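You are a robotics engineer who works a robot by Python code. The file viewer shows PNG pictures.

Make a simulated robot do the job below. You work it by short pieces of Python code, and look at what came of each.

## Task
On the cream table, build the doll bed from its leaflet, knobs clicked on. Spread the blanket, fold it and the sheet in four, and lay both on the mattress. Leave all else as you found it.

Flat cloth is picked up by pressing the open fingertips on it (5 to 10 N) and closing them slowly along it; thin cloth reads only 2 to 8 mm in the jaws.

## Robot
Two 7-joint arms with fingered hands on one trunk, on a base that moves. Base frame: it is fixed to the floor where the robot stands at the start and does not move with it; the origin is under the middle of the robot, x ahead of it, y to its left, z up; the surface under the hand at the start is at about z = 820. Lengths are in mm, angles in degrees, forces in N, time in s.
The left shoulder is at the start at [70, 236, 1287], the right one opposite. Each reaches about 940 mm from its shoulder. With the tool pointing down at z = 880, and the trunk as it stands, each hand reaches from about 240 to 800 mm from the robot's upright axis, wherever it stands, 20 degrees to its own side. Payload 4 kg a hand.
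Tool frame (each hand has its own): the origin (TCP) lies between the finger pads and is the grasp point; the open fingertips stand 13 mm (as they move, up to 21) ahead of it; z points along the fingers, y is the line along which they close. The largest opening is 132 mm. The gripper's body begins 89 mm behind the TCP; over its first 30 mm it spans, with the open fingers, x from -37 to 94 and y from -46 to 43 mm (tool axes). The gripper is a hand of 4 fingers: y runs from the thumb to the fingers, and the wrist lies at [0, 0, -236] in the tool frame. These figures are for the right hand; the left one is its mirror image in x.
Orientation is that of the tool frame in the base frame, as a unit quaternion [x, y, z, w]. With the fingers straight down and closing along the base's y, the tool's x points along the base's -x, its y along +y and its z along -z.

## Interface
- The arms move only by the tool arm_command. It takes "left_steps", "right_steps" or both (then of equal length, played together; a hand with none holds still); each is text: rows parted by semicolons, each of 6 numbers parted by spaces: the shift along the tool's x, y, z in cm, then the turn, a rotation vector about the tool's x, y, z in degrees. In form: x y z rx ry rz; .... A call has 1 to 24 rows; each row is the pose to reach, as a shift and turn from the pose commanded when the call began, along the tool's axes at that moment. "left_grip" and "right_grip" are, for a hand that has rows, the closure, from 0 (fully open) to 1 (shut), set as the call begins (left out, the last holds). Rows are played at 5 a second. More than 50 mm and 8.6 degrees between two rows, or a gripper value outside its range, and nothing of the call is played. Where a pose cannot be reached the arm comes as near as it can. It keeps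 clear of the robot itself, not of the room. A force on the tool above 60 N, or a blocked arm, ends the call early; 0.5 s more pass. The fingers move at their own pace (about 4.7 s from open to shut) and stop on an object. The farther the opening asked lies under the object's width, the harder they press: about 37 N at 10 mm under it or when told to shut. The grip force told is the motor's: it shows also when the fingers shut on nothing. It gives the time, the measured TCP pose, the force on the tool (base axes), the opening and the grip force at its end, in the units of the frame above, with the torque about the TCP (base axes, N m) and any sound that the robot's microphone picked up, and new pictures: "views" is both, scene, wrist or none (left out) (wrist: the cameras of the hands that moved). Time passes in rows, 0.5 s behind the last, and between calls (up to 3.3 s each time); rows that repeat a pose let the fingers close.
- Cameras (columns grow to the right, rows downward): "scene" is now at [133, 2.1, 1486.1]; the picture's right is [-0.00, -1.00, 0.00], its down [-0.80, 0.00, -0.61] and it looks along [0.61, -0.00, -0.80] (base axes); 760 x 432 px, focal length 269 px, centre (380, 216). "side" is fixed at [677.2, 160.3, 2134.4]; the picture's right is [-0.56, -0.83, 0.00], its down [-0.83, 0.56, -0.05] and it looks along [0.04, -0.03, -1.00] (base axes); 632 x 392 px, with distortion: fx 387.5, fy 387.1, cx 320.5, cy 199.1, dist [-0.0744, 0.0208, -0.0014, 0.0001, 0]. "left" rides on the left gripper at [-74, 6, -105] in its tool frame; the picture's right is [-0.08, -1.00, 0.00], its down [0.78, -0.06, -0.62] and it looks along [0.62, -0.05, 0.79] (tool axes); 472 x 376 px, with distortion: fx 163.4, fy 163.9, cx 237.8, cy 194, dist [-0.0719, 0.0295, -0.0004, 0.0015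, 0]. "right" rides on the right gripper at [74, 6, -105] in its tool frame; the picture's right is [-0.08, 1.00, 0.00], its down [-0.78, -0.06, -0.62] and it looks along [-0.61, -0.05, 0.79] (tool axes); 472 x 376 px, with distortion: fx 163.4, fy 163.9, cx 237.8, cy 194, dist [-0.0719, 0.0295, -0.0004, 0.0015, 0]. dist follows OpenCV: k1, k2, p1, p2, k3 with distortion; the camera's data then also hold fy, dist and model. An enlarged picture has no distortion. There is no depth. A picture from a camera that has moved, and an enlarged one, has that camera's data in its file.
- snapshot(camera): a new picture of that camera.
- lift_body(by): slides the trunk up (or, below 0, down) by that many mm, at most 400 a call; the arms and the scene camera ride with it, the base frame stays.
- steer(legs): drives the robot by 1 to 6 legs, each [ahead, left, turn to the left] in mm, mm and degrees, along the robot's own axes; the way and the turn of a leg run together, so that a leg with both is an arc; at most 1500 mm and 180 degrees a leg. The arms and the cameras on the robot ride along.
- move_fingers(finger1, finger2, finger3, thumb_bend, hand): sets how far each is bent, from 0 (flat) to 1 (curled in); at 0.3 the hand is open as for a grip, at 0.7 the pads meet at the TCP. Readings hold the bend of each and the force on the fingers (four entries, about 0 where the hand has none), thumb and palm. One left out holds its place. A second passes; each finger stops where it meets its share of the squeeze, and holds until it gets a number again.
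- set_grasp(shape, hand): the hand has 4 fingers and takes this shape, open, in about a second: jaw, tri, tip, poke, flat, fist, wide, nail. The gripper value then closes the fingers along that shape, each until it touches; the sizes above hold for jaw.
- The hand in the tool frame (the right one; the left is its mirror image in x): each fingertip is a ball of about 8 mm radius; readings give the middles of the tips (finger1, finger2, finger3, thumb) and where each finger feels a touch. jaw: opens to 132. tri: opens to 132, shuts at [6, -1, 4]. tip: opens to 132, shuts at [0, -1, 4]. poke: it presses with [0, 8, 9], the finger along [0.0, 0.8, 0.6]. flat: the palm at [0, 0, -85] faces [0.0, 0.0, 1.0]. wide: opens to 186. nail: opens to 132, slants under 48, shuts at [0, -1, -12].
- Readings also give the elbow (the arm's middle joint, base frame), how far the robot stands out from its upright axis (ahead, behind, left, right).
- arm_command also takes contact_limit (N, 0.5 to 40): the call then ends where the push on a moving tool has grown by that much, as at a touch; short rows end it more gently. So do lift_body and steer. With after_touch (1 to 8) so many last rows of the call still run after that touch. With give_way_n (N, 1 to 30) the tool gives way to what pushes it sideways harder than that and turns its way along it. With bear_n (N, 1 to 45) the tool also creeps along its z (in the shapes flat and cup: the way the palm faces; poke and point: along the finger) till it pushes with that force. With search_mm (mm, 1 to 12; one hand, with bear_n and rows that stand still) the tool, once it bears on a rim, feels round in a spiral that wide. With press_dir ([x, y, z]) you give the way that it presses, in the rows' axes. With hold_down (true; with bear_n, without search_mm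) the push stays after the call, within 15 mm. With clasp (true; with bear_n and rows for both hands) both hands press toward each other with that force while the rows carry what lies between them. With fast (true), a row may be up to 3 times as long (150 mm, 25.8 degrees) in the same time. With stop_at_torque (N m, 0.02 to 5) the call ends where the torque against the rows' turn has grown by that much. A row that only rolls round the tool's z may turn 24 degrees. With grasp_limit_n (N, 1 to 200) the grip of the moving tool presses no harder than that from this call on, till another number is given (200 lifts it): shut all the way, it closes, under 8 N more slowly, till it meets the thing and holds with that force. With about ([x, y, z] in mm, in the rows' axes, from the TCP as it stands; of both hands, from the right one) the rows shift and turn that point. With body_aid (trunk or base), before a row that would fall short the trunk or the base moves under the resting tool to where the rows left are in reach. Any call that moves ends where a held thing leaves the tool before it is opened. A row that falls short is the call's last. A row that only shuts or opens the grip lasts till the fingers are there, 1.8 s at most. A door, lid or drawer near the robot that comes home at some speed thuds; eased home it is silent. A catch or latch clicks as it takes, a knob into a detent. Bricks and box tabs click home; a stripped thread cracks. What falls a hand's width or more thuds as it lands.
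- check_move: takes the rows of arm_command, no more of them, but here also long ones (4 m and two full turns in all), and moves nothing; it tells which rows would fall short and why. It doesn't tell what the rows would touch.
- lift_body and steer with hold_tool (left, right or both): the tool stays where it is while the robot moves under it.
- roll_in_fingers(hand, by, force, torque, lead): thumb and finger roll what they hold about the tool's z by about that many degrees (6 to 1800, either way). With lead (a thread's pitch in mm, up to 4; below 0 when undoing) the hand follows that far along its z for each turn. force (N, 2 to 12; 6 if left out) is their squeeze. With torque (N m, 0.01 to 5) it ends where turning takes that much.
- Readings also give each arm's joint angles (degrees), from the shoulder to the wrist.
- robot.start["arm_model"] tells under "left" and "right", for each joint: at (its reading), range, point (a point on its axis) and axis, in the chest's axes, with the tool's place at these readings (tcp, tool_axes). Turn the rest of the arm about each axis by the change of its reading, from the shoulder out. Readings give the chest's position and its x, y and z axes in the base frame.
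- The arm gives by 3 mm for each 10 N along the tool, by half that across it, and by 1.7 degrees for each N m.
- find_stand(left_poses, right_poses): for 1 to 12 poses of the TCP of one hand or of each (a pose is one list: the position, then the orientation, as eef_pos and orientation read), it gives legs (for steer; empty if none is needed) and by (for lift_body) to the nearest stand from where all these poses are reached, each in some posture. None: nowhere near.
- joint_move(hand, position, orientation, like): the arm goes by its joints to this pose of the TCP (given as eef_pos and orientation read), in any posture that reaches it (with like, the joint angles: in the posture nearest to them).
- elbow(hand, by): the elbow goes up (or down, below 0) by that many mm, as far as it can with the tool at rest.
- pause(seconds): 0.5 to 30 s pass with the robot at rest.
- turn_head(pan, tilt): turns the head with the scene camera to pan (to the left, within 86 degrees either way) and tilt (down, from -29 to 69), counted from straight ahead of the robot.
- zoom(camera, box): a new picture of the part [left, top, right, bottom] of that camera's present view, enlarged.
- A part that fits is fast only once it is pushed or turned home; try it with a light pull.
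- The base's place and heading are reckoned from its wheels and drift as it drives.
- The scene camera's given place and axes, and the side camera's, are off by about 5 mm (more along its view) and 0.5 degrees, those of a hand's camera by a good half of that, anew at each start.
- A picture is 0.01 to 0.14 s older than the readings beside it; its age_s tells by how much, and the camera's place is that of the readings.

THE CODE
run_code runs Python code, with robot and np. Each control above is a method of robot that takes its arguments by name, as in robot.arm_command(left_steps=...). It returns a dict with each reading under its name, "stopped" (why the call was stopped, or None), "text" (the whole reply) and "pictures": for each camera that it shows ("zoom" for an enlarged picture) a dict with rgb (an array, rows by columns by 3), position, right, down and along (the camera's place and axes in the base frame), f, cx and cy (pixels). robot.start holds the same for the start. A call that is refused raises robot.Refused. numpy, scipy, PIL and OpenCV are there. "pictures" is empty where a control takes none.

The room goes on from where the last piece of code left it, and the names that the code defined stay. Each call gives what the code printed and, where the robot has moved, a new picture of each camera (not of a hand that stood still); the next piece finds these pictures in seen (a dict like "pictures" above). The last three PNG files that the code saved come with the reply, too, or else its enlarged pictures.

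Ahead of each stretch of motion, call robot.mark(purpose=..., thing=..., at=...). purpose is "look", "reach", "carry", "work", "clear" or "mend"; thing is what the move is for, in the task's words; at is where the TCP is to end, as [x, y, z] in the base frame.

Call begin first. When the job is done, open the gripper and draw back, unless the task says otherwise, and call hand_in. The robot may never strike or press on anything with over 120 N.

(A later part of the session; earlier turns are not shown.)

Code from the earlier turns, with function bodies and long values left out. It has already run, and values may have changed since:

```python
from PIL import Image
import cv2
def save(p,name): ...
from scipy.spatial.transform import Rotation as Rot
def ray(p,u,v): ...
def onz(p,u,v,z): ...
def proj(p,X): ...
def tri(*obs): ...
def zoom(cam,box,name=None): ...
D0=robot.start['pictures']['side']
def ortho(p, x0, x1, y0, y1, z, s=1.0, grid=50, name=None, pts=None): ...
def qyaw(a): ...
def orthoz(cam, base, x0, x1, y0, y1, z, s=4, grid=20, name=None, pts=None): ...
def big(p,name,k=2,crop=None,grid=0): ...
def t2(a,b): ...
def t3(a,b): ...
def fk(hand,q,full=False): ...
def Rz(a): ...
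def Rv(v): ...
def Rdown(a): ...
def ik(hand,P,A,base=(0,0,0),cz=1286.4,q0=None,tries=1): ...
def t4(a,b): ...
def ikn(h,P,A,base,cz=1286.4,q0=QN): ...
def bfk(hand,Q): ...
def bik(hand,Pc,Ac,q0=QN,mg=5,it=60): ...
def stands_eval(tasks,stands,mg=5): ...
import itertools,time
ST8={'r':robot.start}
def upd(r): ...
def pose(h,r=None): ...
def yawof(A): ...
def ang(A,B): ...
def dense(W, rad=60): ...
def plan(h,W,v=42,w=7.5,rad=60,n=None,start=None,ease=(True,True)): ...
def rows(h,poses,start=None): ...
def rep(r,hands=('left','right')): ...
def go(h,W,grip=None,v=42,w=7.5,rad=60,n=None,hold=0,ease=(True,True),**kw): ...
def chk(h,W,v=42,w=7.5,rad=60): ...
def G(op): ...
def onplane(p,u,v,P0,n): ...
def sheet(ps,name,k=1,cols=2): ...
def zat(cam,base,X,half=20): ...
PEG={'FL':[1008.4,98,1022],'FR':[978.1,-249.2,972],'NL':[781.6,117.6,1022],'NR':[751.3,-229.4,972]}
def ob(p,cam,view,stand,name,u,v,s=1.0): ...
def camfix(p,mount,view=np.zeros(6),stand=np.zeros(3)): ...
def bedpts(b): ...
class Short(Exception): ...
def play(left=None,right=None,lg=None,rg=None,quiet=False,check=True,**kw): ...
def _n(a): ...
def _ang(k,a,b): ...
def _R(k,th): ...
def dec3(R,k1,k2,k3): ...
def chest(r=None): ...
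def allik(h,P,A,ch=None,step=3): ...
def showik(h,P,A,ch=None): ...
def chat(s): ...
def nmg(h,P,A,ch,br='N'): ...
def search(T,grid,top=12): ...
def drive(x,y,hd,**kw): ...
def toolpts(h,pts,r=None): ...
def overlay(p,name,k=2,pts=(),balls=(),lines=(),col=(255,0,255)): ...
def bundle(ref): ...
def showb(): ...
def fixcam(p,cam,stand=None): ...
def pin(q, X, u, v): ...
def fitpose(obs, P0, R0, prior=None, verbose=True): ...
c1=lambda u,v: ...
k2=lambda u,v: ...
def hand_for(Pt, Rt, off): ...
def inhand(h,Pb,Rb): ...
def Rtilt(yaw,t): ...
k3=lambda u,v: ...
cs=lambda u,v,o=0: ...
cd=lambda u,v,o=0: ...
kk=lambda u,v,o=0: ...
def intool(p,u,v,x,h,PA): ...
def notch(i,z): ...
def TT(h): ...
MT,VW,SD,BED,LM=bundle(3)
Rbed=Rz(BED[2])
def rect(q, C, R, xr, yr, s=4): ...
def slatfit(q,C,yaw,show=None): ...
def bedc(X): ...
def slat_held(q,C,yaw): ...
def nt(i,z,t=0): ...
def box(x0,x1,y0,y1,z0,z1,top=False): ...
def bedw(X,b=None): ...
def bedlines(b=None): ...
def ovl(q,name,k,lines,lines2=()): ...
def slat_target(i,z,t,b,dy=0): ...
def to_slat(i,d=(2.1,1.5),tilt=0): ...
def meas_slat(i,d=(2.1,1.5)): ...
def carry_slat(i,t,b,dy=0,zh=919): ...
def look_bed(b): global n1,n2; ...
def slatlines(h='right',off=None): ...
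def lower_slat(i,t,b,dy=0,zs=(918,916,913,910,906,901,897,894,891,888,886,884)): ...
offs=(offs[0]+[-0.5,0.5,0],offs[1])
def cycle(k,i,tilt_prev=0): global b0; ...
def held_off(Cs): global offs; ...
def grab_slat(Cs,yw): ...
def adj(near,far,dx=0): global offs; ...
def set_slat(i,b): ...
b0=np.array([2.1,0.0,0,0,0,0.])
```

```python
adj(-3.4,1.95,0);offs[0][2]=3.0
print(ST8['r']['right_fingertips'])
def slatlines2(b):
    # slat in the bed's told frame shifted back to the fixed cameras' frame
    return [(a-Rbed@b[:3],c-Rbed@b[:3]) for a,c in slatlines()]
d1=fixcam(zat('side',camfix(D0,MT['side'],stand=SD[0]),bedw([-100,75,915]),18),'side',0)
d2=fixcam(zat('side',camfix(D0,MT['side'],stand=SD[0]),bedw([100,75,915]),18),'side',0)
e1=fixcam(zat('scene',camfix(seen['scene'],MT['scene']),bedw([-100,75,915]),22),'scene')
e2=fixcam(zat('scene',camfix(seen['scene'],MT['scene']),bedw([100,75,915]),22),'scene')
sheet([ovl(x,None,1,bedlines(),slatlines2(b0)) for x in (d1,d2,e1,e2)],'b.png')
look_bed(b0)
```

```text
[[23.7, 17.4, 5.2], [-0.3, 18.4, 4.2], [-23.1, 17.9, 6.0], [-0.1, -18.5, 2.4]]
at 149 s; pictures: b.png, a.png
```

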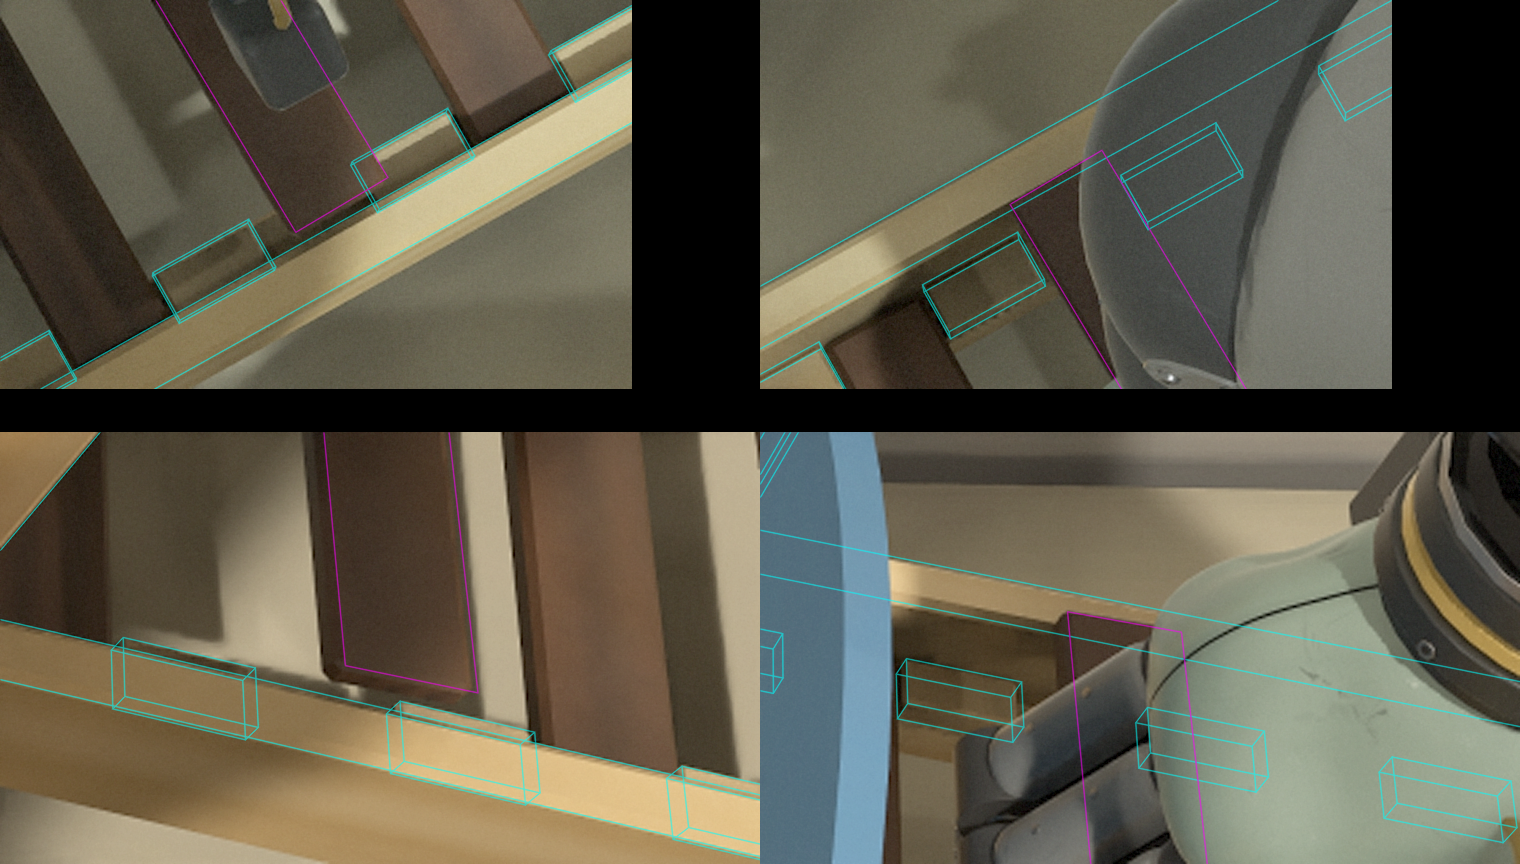

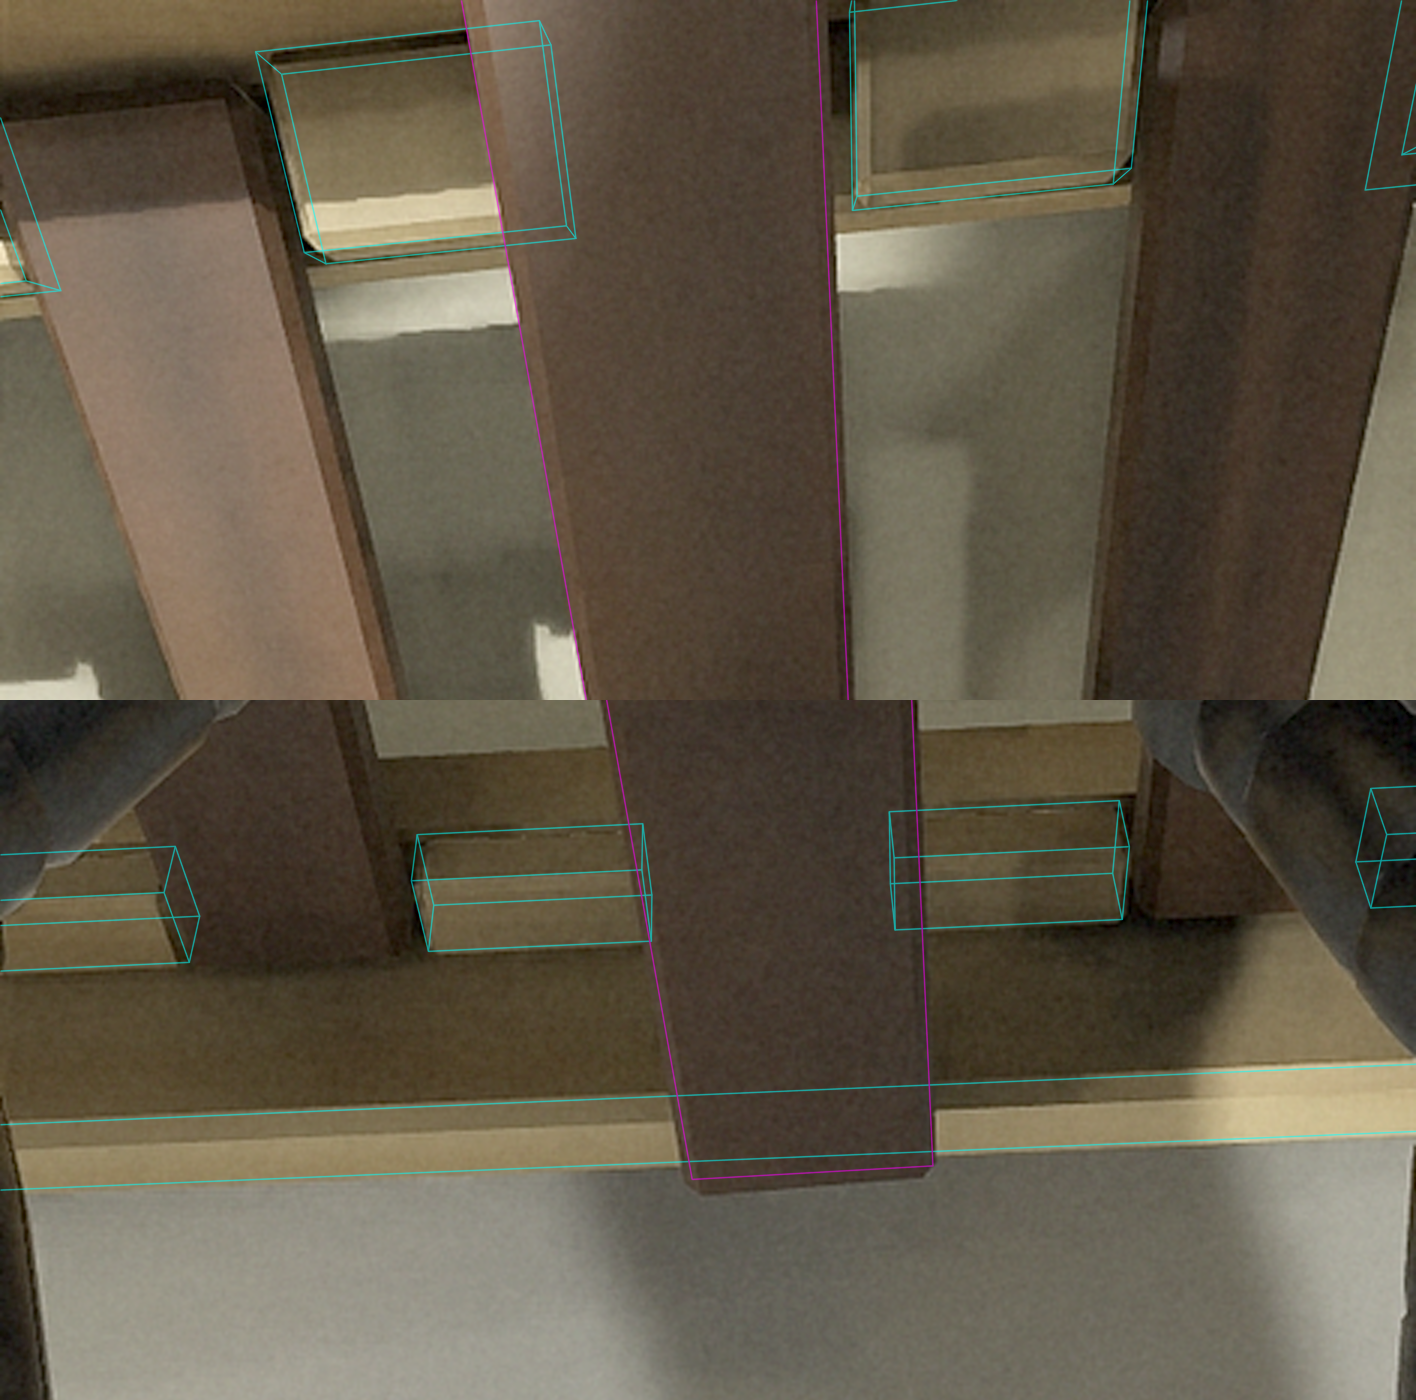

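```python
adj(0.4,-0.2,-0.2)
P,A=pose('right');offs=(offs[0],A.T@Rbed@Rv([0,-0.4,0])@Rbed.T@A@offs[1])
c=lower_slat(1,0,b0,0,zs=(915,914,912,910,906,901,897,893,890,888,886,884,882,880))
if c[2]<889:
    P,A=pose('right');robot.mark(purpose='clear',thing='slat',at=(P+[0,0,45]).tolist())
    play(right=[(P,A)],rg=G(28))
look_bed(b0)
```

```text
from [  2.9  74.9 915. ]
right P [891.7  12.5 891.5] yaw -4.5 z-axis [-0.008, 0.002, -1.0] F [-0.3, 0.0, 0.0] T [0.06, 0.02, -0.01] gap 20.7 grip 13.9 q [77, 49, -119, 68, -51, 6, 38] elb [679.1, -63.9, 1381.1]
t 151.8 stopped: stopped in row 12 (right hand): the force on the tool changed by as much as was asked; the commanded pose now lies on the row's line, as far along as the tool got | right_touch: [[22.3, 11.2, 4.6], [0.3, 12.0, 3.8], [-23.5, 11.5, 4.9], [-0.4, -12.1, 3.4]] | right joints allow a turn about the tool's z of: [150.0, -220.0] | stopped in row 12 (right hand): the force on the tool changed by as much as was asked; the commanded pose now lies on the row's line, as far along as the tool got
slat now [  2.2  74.9 888.5]
right P [891.8  12.2 891.4] yaw -4.5 z-axis [-0.008, 0.002, -1.0] F [0.1, -0.3, -0.4] T [0.06, 0.01, 0.0] gap 27.1 grip 0.1 q [77, 49, -119, 68, -51, 6, 38] elb [679.1, -63.9, 1381.1]
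t 153.1 stopped: None | left_mean force: [-0.39, 0.66, 0.3] | right_mean force: [-0.09, 0.04, -0.13] | right joints allow a turn about the tool's z of: [150.0, -220.0]
at 153 s; pictures: scene, right, side, a.png
```

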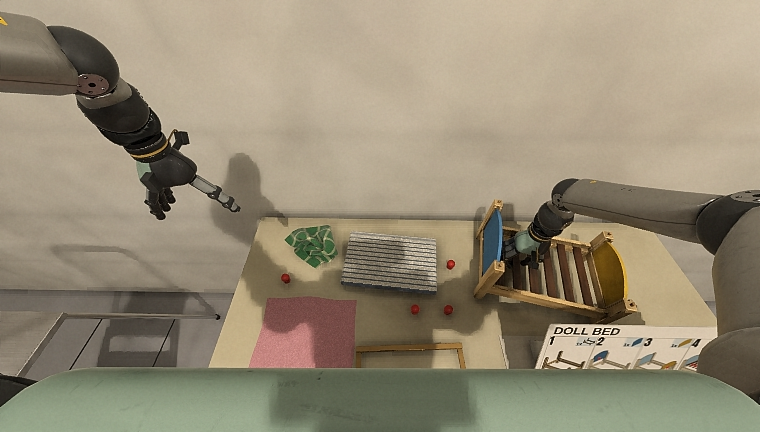

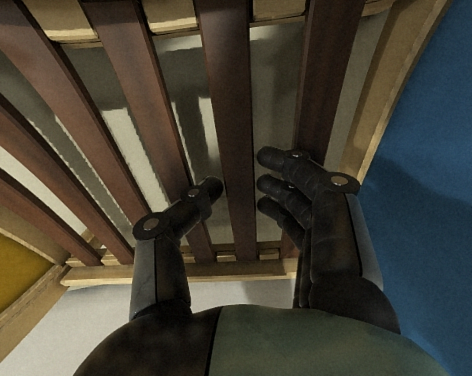

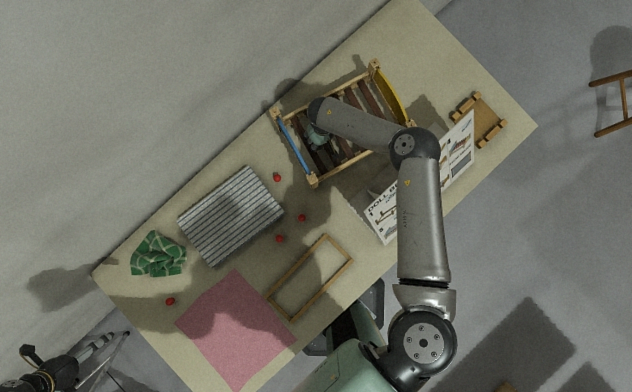

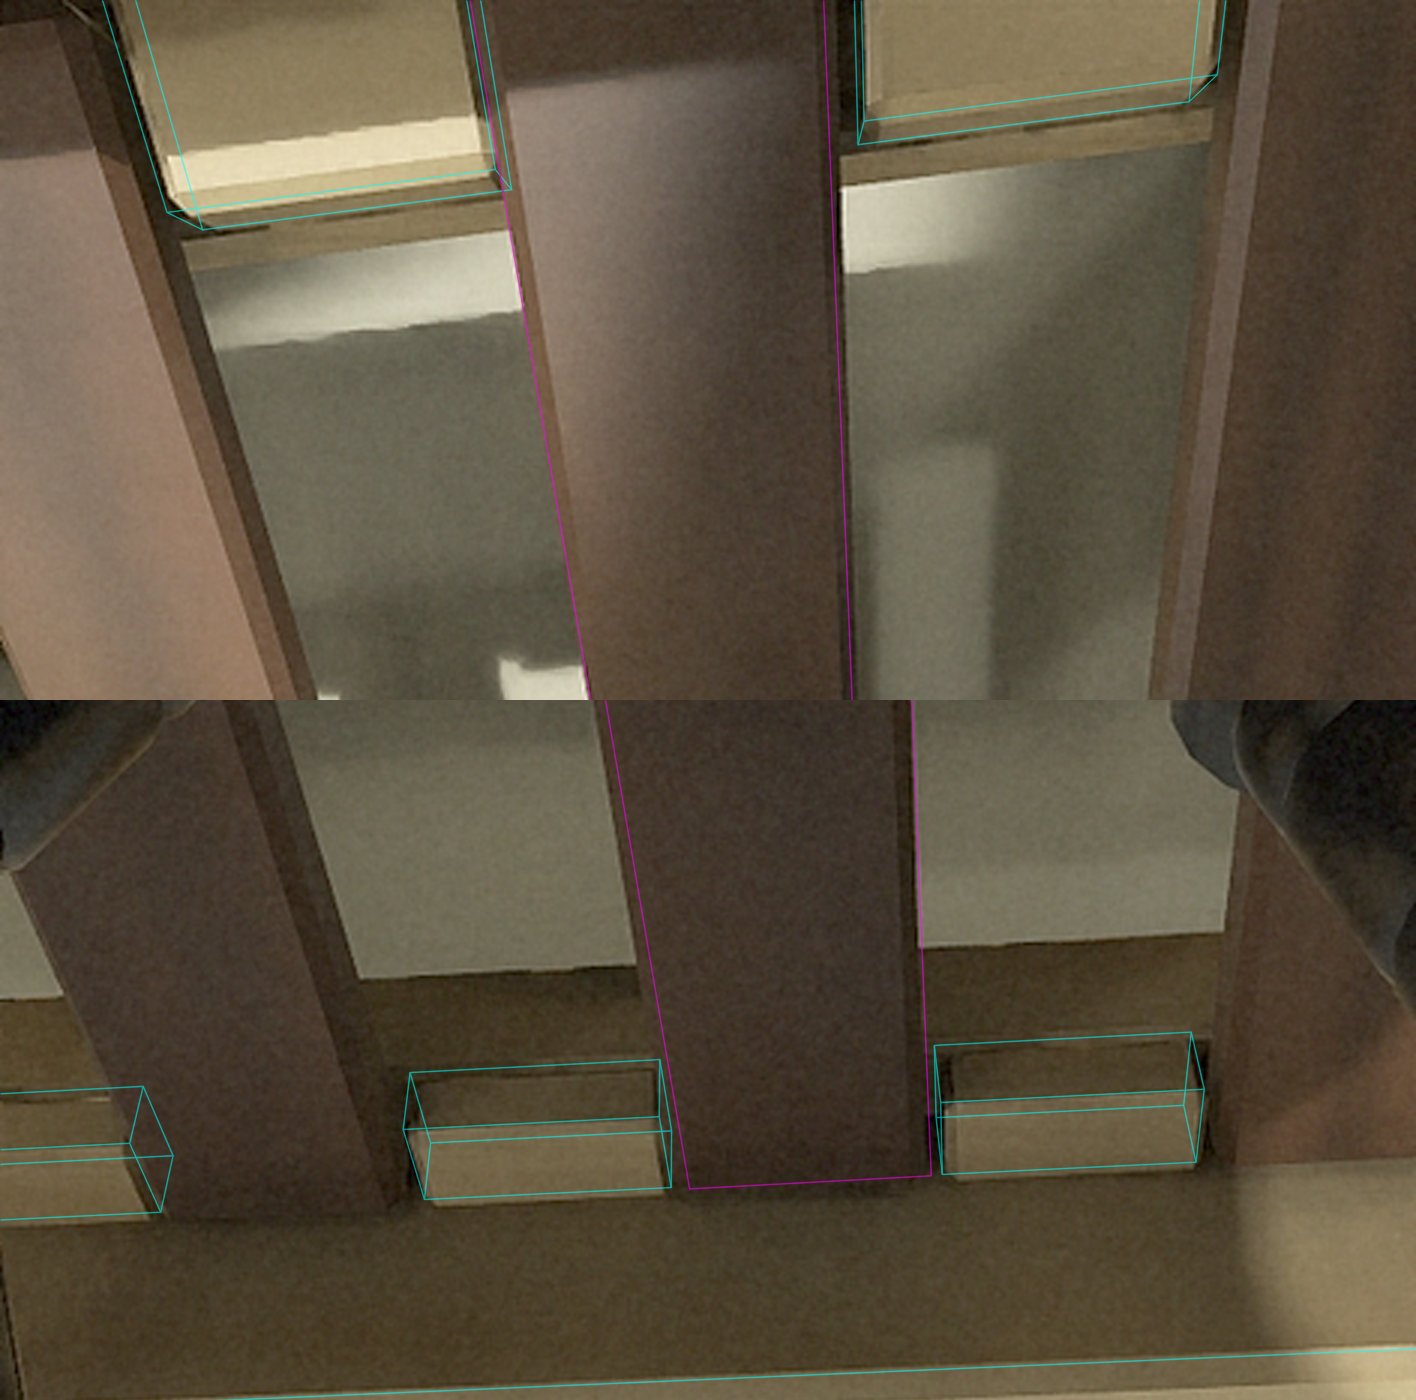

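```python
qq=fixcam(zoom('side',[168,158,292,274]),'side',0)
Cm=np.array([849,403,838.]);im,xs,ys=rect(qq,Cm,Rz(3.9),(-125,125),(-180,180),3.5)
for x in (-99,99): rr=int((125-x)*3.5);cv2.line(im,(0,rr),(im.shape[1],rr),(0,255,255),1)
for y in (-154,154): cc=int((180-y)*3.5);cv2.line(im,(cc,0),(cc,im.shape[0]),(0,255,255),1)
Image.fromarray(im).save('a.png')
qs_=fixcam(zoom('scene',[200,200,480,372]),'scene')
big(qs_,'b.png')
def clasp_poses(C,yaw,z,far):
    near='left' if far=='right' else 'right';R=Rz(yaw)
    return [(far,np.array([C[0],C[1],z])+R@[57,0,0],Rdown(yaw-90)),(near,np.array([C[0],C[1],z])+R@[-57,0,0],Rdown(yaw+90))]
for far in ('left','right'):
    T=clasp_poses(Cm,3.9,838,far)+clasp_poses(Cm,3.9,1075,far)
    print(far);o=search(T,itertools.product([240,280,320,360,400],np.arange(150,620,50),[-30,-20,-10,0,10,20,30],[1456]),14)
```

```text
left
19.8 (400, np.int64(200), 20, 1456) [23, 20, 21, 21]
17.3 (400, np.int64(250), 20, 1456) [19, 24, 17, 26]
17.0 (360, np.int64(250), 10, 1456) [25, 17, 18, 18]
15.4 (400, np.int64(600), -30, 1456) [15, 23, 15, 24]
14.7 (360, np.int64(300), 10, 1456) [21, 22, 15, 24]
14.1 (400, np.int64(550), -30, 1456) [14, 19, 15, 19]
13.7 (400, np.int64(550), -20, 1456) [18, 27, 14, 26]
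13.4 (320, np.int64(350), 0, 1456) [22, 18, 13, 20]
13.4 (400, np.int64(600), -20, 1456) [20, 29, 13, 24]
13.3 (400, np.int64(250), 10, 1456) [29, 17, 13, 18]
13.1 (400, np.int64(300), 20, 1456) [13, 28, 15, 25]
12.9 (400, np.int64(500), -30, 1456) [15, 15, 13, 15]
12.8 (400, np.int64(150), 20, 1456) [26, 13, 23, 16]
12.4 (360, np.int64(350), 10, 1456) [12, 28, 13, 25]
65 feasible
right
20.0 (400, np.int64(600), -20, 1456) [20, 21, 24, 22]
18.6 (360, np.int64(550), -10, 1456) [22, 19, 21, 20]
17.5 (400, np.int64(550), -10, 1456) [26, 19, 17, 20]
15.7 (360, np.int64(500), 0, 1456) [28, 16, 16, 17]
15.4 (400, np.int64(500), -10, 1456) [21, 24, 15, 25]
13.6 (400, np.int64(550), -20, 1456) [14, 26, 21, 25]
13.4 (320, np.int64(500), 0, 1456) [21, 13, 20, 17]
13.1 (400, np.int64(600), -10, 1456) [29, 13, 21, 14]
13.0 (360, np.int64(450), 0, 1456) [23, 22, 13, 23]
13.0 (400, np.int64(450), -10, 1456) [16, 27, 13, 26]
12.2 (360, np.int64(500), -10, 1456) [12, 24, 20, 25]
12.1 (400, np.int64(200), 30, 1456) [19, 24, 12, 25]
11.9 (320, np.int64(400), 10, 1456) [25, 17, 12, 18]
11.6 (360, np.int64(400), 0, 1456) [15, 26, 12, 25]
56 feasible
at 153 s; pictures: a.png, b.png
```

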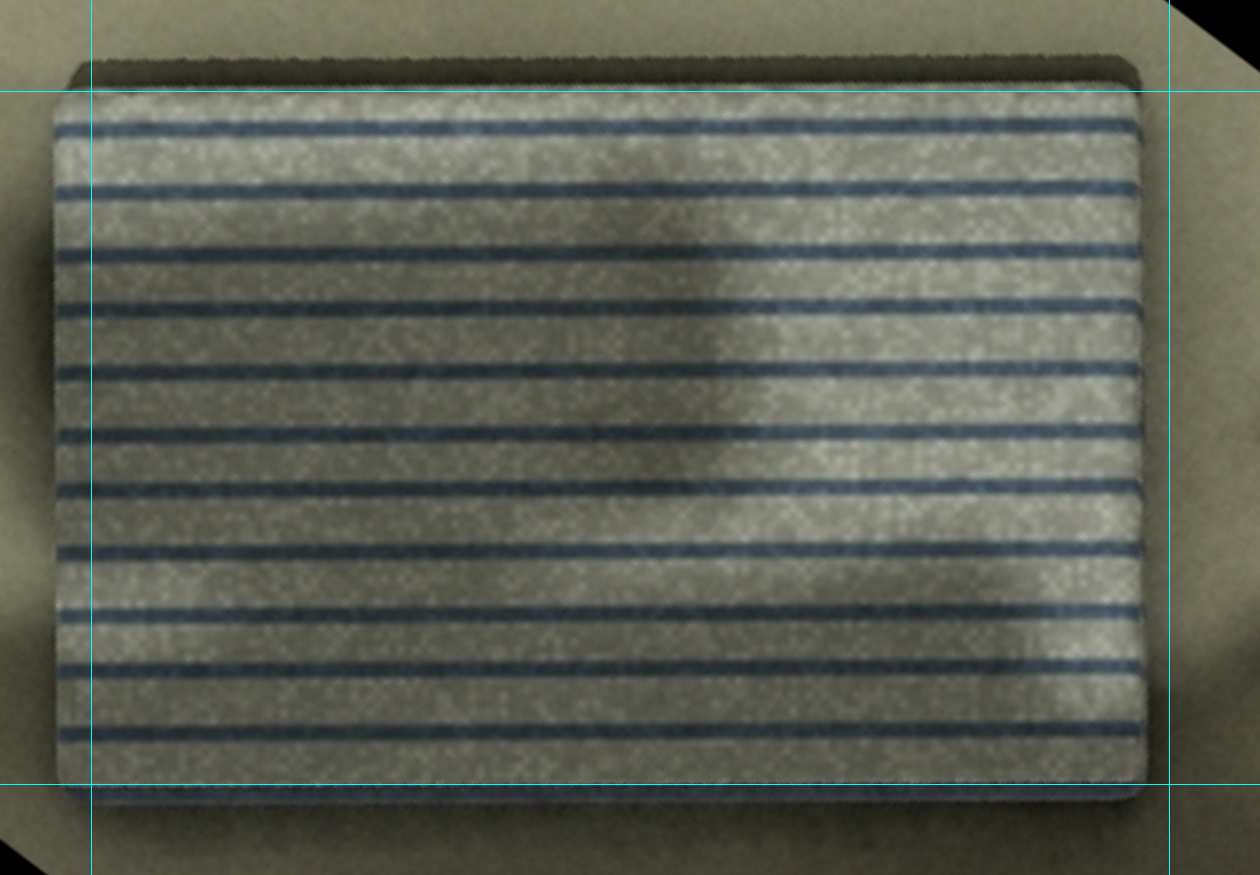

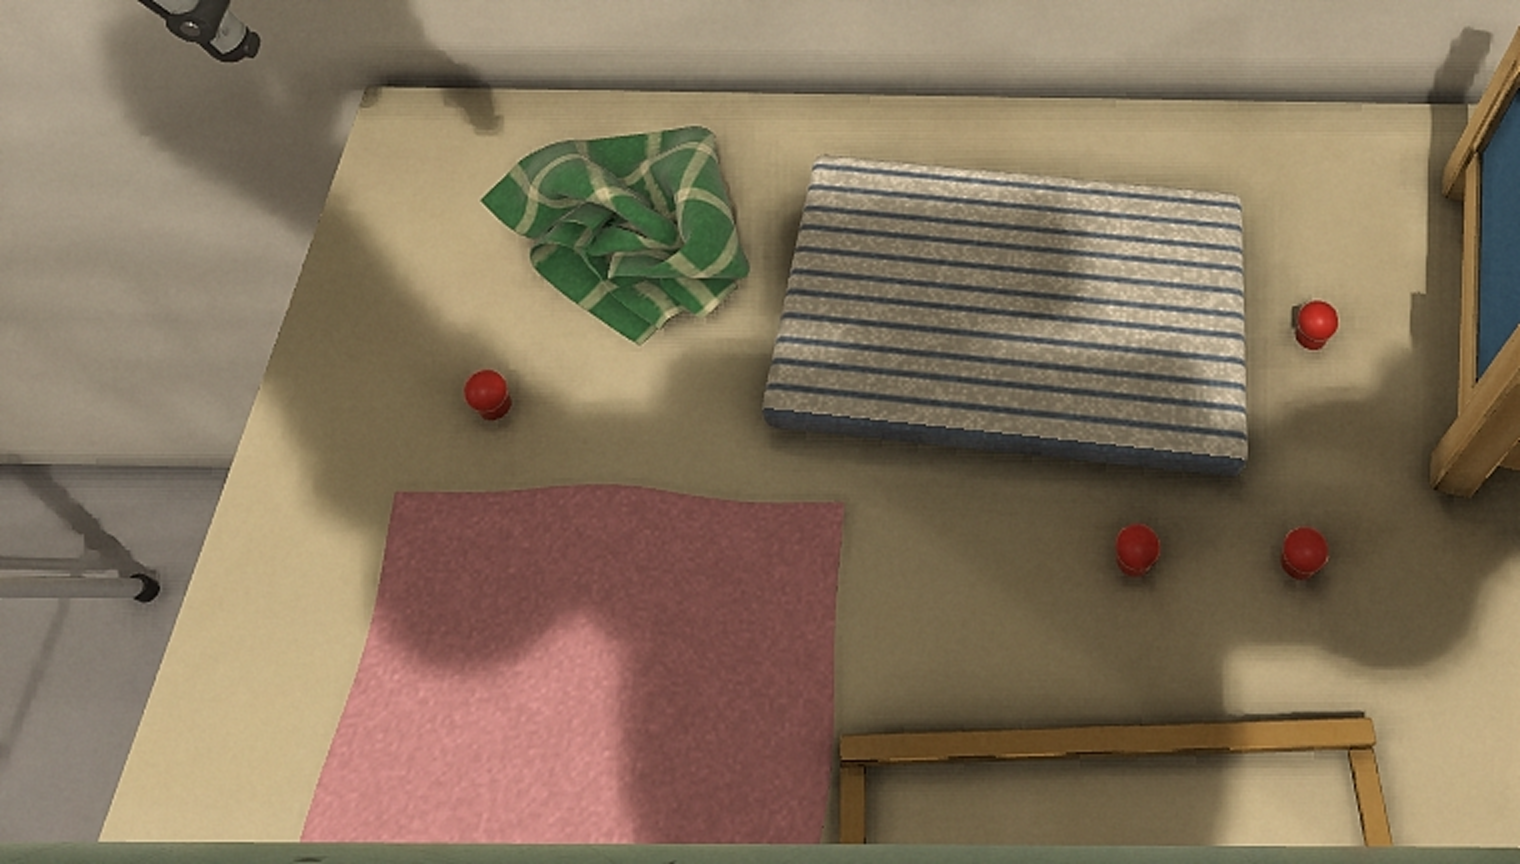

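```python
Cm=np.array([849,403,0.])+Rz(3.9)@[-1,8.8,0];ym=4.15;print(Cm)
for far in ('left','right'):
    for z in (838,950,1070):
        for h,P,A in clasp_poses(Cm,ym,z,far): showik(h,P,A)
print(ST8['r']['left_joint angles'],pose('left')[0])
```

```text
[847.4 411.7   0. ]
left [904. 416. 838.]
    none
right [791. 408. 838.]
    sw -180 -156 best mg 12 [21, -11, -5, 57, 42, -77, 154] elb [537, 228, 1146]
    sw 24 171 best mg 25 [66, 2, -112, 57, -58, -8, -27] elb [706, 200, 1301]
    sw 177 177 best mg 9 [22, -10, -8, 57, 35, -79, 163] elb [542, 222, 1147]
left [904. 416. 950.]
    sw 9 177 best mg 11 [73, -12, -100, 29, -72, -3, 126] elb [645, 550, 1348]
right [791. 408. 950.]
    sw -180 -162 best mg 11 [21, -11, -9, 80, -29, -104, -133] elb [533, 225, 1144]
    sw 150 159 best mg 5 [28, 2, -28, 80, 45, -110, 167] elb [584, 166, 1158]
    sw 168 177 best mg 12 [22, -7, -14, 80, -7, -103, -152] elb [545, 209, 1144]
    sw 21 93 best mg 25 [85, 6, -120, 80, -59, 1, -8] elb [741, 184, 1407]
left [ 904.  416. 1070.]
    sw -180 -180 best mg 1 [46, -22, -2, 54, -47, -108, 57] elb [589, 510, 1252]
    sw 147 177 best mg 9 [50, -14, -17, 54, 16, -105, 0] elb [602, 548, 1259]
    sw 15 75 best mg 16 [95, -7, -119, 54, -68, 21, 148] elb [663, 583, 1465]
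right [ 791.  408. 1070.]
    sw 12 78 best mg 24 [103, 8, -121, 93, -60, 11, 1] elb [740, 171, 1514]
right [904. 416. 838.]
    none
left [791. 408. 838.]
    sw -180 -162 best mg 8 [23, -15, -12, 52, 38, -76, 154] elb [490, 524, 1158]
    sw 27 168 best mg 21 [61, -2, -102, 52, -63, -16, -43] elb [617, 606, 1279]
    sw 177 177 best mg 9 [24, -14, -15, 52, 31, -78, 163] elb [492, 530, 1158]
right [904. 416. 950.]
    sw -180 -159 best mg 8 [42, -15, 10, 43, 73, -71, -63] elb [629, 260, 1223]
    sw 12 108 best mg 20 [80, -3, -119, 43, -63, 13, 148] elb [723, 238, 1378]
    sw 150 156 best mg 16 [45, -7, -12, 43, -62, -86, 82] elb [652, 227, 1231]
    sw 159 159 best mg 15 [45, -8, -9, 43, -14, -88, 33] elb [649, 231, 1229]
    sw 162 177 best mg 14 [44, -9, -6, 43, 43, -87, -25] elb [646, 234, 1228]
left [791. 408. 950.]
    sw -180 -165 best mg 9 [22, -14, -17, 75, -32, -102, -134] elb [481, 527, 1152]
    sw 150 162 best mg 8 [29, -4, -33, 75, 46, -107, 160] elb [510, 587, 1163]
    sw 171 177 best mg 12 [24, -11, -21, 75, -6, -101, -157] elb [489, 545, 1153]
    sw 21 99 best mg 22 [84, -1, -120, 75, -60, 2, -18] elb [659, 624, 1403]
right [ 904.  416. 1070.]
    sw -180 -174 best mg 4 [44, -15, 3, 62, -39, -111, 51] elb [635, 263, 1232]
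    sw 153 177 best mg 6 [46, -9, -7, 62, -5, -109, 22] elb [651, 237, 1235]
    sw 24 72 best mg 15 [95, 4, -117, 62, -69, 17, 157] elb [741, 197, 1470]
left [ 791.  408. 1070.]
    sw 12 81 best mg 24 [103, 1, -121, 88, -59, 14, -8] elb [656, 631, 1514]
[-34.2, 134.6, 17.6, 109.0, -54.2, 25.8, -132.1] [ 699.3  827.9 1198.8]
at 153 s; pictures: none, as the robot has not moved
```

```python
def simj(h,q0,q1,n=11):
    c,B=chest()
    for t in np.linspace(0,1,n):
        q=np.array(q0)*(1-t)+np.array(q1)*t;P,A,pts=fk(h,q,True)
        print('  %.1f'%t,'tcp',np.round(B@P+c),'z',np.round(B@A[:,2],2).tolist(),'wrist',np.round(B@pts[5]+c),'elb',np.round(B@pts[3]+c))
q0=ST8['r']['left_joint angles']
for P in ([780,560,1130],[700,640,1130]):
    A=Rdown(-86);Q,PH,mg,EL=allik('left',P,A);ok=(Q[:,0]>40)&(Q[:,1]<80)&(Q[:,2]<-40);j=np.where(ok)[0][mg[ok].argmax()]
    print(P,np.round(Q[j]),mg[j]);simj('left',q0,Q[j])
```

```text
[780, 560, 1130] [ 108.   27. -118.  103.  -68.   12.  158.] 14.312101124938636
  0.0 tcp [ 696.  826. 1202.] z [-0.0, -0.0, -1.0] wrist [ 696.  826. 1438.] elb [ 435.  859. 1643.]
  0.1 tcp [ 657.  896. 1210.] z [0.08, -0.04, -1.0] wrist [ 637.  906. 1445.] elb [ 358.  892. 1625.]
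  0.2 tcp [ 623.  920. 1185.] z [0.16, -0.13, -0.98] wrist [ 586.  951. 1416.] elb [ 301.  917. 1580.]
  0.3 tcp [ 614.  900. 1143.] z [0.21, -0.26, -0.94] wrist [ 563.  961. 1365.] elb [ 273.  932. 1519.]
  0.4 tcp [ 630.  843. 1103.] z [0.24, -0.4, -0.88] wrist [ 575.  939. 1312.] elb [ 279.  939. 1454.]
  0.5 tcp [ 663.  764. 1079.] z [0.21, -0.53, -0.82] wrist [ 614.  889. 1274.] elb [ 317.  938. 1402.]
  0.6 tcp [ 695.  679. 1074.] z [0.13, -0.6, -0.79] wrist [ 664.  820. 1260.] elb [ 378.  926. 1373.]
  0.7 tcp [ 718.  604. 1081.] z [0.03, -0.59, -0.81] wrist [ 711.  744. 1271.] elb [ 449.  905. 1374.]
  0.8 tcp [ 731.  556. 1091.] z [-0.05, -0.49, -0.87] wrist [ 743.  671. 1297.] elb [ 517.  873. 1407.]
  0.9 tcp [ 746.  546. 1103.] z [-0.07, -0.28, -0.96] wrist [ 762.  613. 1329.] elb [ 569.  831. 1464.]
  1.0 tcp [ 772.  576. 1128.] z [-0.0, 0.0, -1.0] wrist [ 772.  577. 1364.] elb [ 597.  779. 1538.]
[700, 640, 1130] [ 116.   43. -126.  120.  -66.    8.  156.] 15.805229483170251
  0.0 tcp [ 696.  826. 1202.] z [-0.0, -0.0, -1.0] wrist [ 696.  826. 1438.] elb [ 435.  859. 1643.]
  0.1 tcp [ 652.  892. 1212.] z [0.07, -0.02, -1.0] wrist [ 635.  897. 1448.] elb [ 359.  887. 1634.]
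  0.2 tcp [ 613.  915. 1193.] z [0.13, -0.09, -0.99] wrist [ 582.  937. 1427.] elb [ 300.  909. 1598.]
  0.3 tcp [ 597.  897. 1157.] z [0.18, -0.21, -0.96] wrist [ 553.  945. 1384.] elb [ 266.  925. 1546.]
  0.4 tcp [ 604.  846. 1121.] z [0.21, -0.33, -0.92] wrist [ 555.  925. 1339.] elb [ 262.  935. 1489.]
  0.5 tcp [ 627.  777. 1098.] z [0.19, -0.45, -0.87] wrist [ 581.  882. 1305.] elb [ 287.  940. 1440.]
  0.6 tcp [ 651.  704. 1091.] z [0.14, -0.52, -0.85] wrist [ 618.  826. 1291.] elb [ 335.  938. 1411.]
  0.7 tcp [ 666.  643. 1094.] z [0.06, -0.52, -0.85] wrist [ 652.  764. 1296.] elb [ 394.  929. 1408.]
  0.8 tcp [ 674.  608. 1100.] z [-0.01, -0.43, -0.9] wrist [ 676.  709. 1313.] elb [ 453.  912. 1434.]
  0.9 tcp [ 681.  611. 1108.] z [-0.03, -0.25, -0.97] wrist [ 688.  670. 1337.] elb [ 499.  887. 1485.]
  1.0 tcp [ 693.  653. 1129.] z [-0.0, 0.0, -1.0] wrist [ 693.  653. 1365.] elb [ 524.  853. 1554.]
at 153 s; pictures: none, as the robot has not moved
```

```python
P,A=pose('right')
robot.mark(purpose='clear',thing='slat',at=[745,320,1085])
r=go('right',[(P+[0,0,50],A),(bedw([0,85,1082]),Rdown(5)),([745,320,1085],Rdown(85))],v=48,w=8.2,rad=[25,55])
A=Rdown(-86);Pl=[790,600,1120];Q,PH,mg,EL=allik('left',Pl,A);ok=(Q[:,0]>40)&(Q[:,1]<80)&(Q[:,2]<-40);j=np.where(ok)[0][mg[ok].argmax()]
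robot.mark(purpose='reach',thing='mattress',at=[904,416,838])
r=upd(robot.joint_move(hand='left',position=Pl,orientation=Rot.from_matrix(A).as_quat().tolist(),like=Q[j].tolist()));rep(r)
r=drive(366,285,10.5)
for h in ('right','left'):
    r=upd(robot.move_fingers(finger1=0.44,finger2=0.44,finger3=0.44,thumb_bend=0.95,hand=h));print(h,r[h+'_fingertips'],r[h+'_bend'])
```

```text
right P [ 746.5  320.5 1085.9] yaw 84.7 z-axis [-0.0, -0.003, -1.0] F [0.2, -0.2, -0.2] T [0.04, 0.04, 0.0] gap 26.9 grip 0.0 q [100, 28, -112, 115, -71, 0, 11] elb [735.8, 52.1, 1494.9]
t 157.3 stopped: None | right joints allow a turn about the tool's z of: [160.0, -190.0]
left P [ 789.7  599.5 1120.4] yaw -86.1 z-axis [-0.004, -0.004, -1.0] F [-0.1, 0.5, 0.4] T [-0.07, -0.01, 0.0] gap 131.8 grip 0.0 q [108, 28, -120, 99, -66, 13, 154] elb [593.1, 785.0, 1538.0]
right P [ 746.9  319.6 1086.1] yaw 84.7 z-axis [0.0, 0.0, -1.0] F [0.0, 0.0, -0.3] T [0.01, 0.0, -0.01] gap 26.9 grip 0.0 q [100, 28, -112, 115, -71, 0, 11] elb [735.1, 52.1, 1495.1]
t 164.2 stopped: None | 
left P [ 872.6  528.4 1119.5] yaw -85.9 z-axis [-0.003, -0.0, -1.0] F [0.3, 0.1, 0.5] T [-0.04, 0.06, 0.01] gap 131.8 grip 0.1 q [108, 28, -120, 100, -66, 12, 154] elb [673.1, 715.0, 1538.0]
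right P [ 829.9  248.3 1085.2] yaw 84.8 z-axis [-0.004, 0.007, -1.0] F [0.1, -0.3, -0.4] T [0.05, 0.0, 0.0] gap 26.9 grip 0.1 q [100, 28, -112, 115, -71, 0, 11] elb [816.8, -18.9, 1494.0]
t 166.0 stopped: None | 
[370.2, 277.8, 10.7] [377.6, 278.6, 1451.1]
right [[23.4, 42.8, 7.0], [0.5, 43.9, 6.5], [-23.0, 44.6, 6.6], [0.6, 14.5, -16.5]] [0.48, 0.48, 0.48, 0.81]
left [[-22.3, 50.6, 4.6], [-0.5, 50.4, 4.7], [22.6, 51.4, 4.5], [-0.5, 17.0, -13.4]] [0.44, 0.44, 0.44, 0.85]
at 169 s; pictures: scene, right, left, side
```

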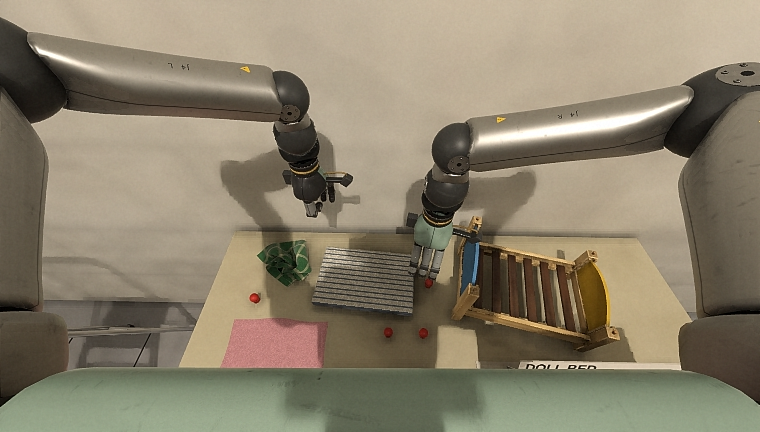

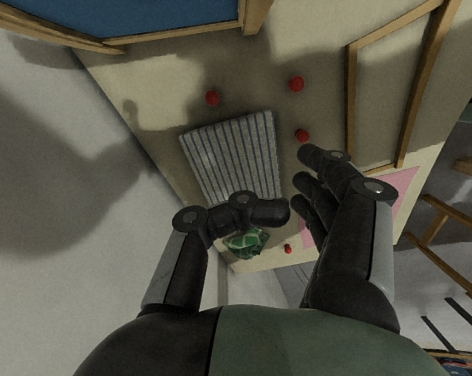

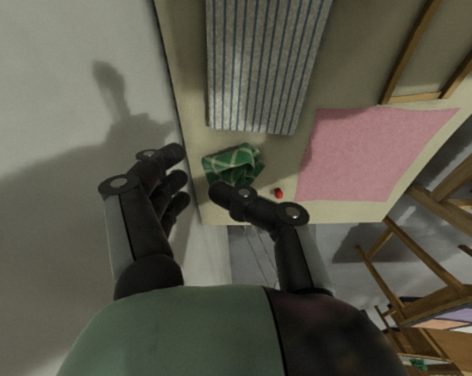

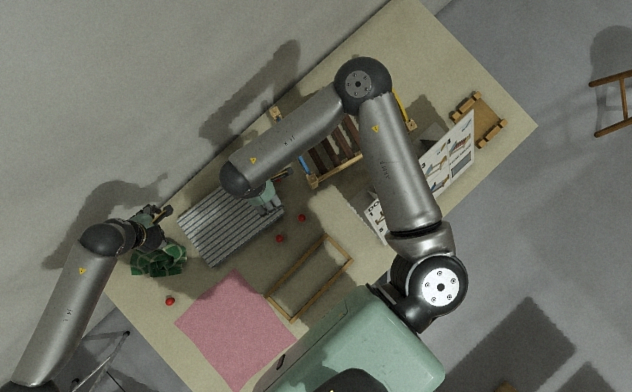

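```python
s=robot.snapshot(camera='scene');print(s['text'][:600]);print([k for k in s.keys()])
S4=s['pictures']['scene']
print(robot.check_move(left_steps='0 0 0 0 0 0',right_steps='0 0 0 0 0 0')['text'])
zs4={k:zat('scene',camfix(S4,MT['scene']),LM[k],25) for k in PEG};print(sheet(zs4.values(),'a.png',1))
e1=zoom('scene',[300,240,460,345]);big(e1,'b.png')
t1=zoom('left',[90,120,330,300]);t2=zoom('right',[160,130,400,310]);sheet([t1,t2],'c.png',1.5)
```

```text
taken
['stopped', 'text', 'taken', 'pictures']
every row is in reach
left fingertips at the last pose, as now bent (base frame): [[923.0, 511.0, 1115.0], [922.0, 534.0, 1115.0], [920.0, 557.0, 1115.0], [888.0, 532.0, 1134.0]]
right fingertips at the last pose, as now bent (base frame): [[775.0, 233.0, 1081.0], [778.0, 256.0, 1081.0], [779.0, 279.0, 1081.0], [806.0, 253.0, 1115.0]]
(760, 432)
at 169 s; pictures: scene, side, a.png, b.png, c.png
```

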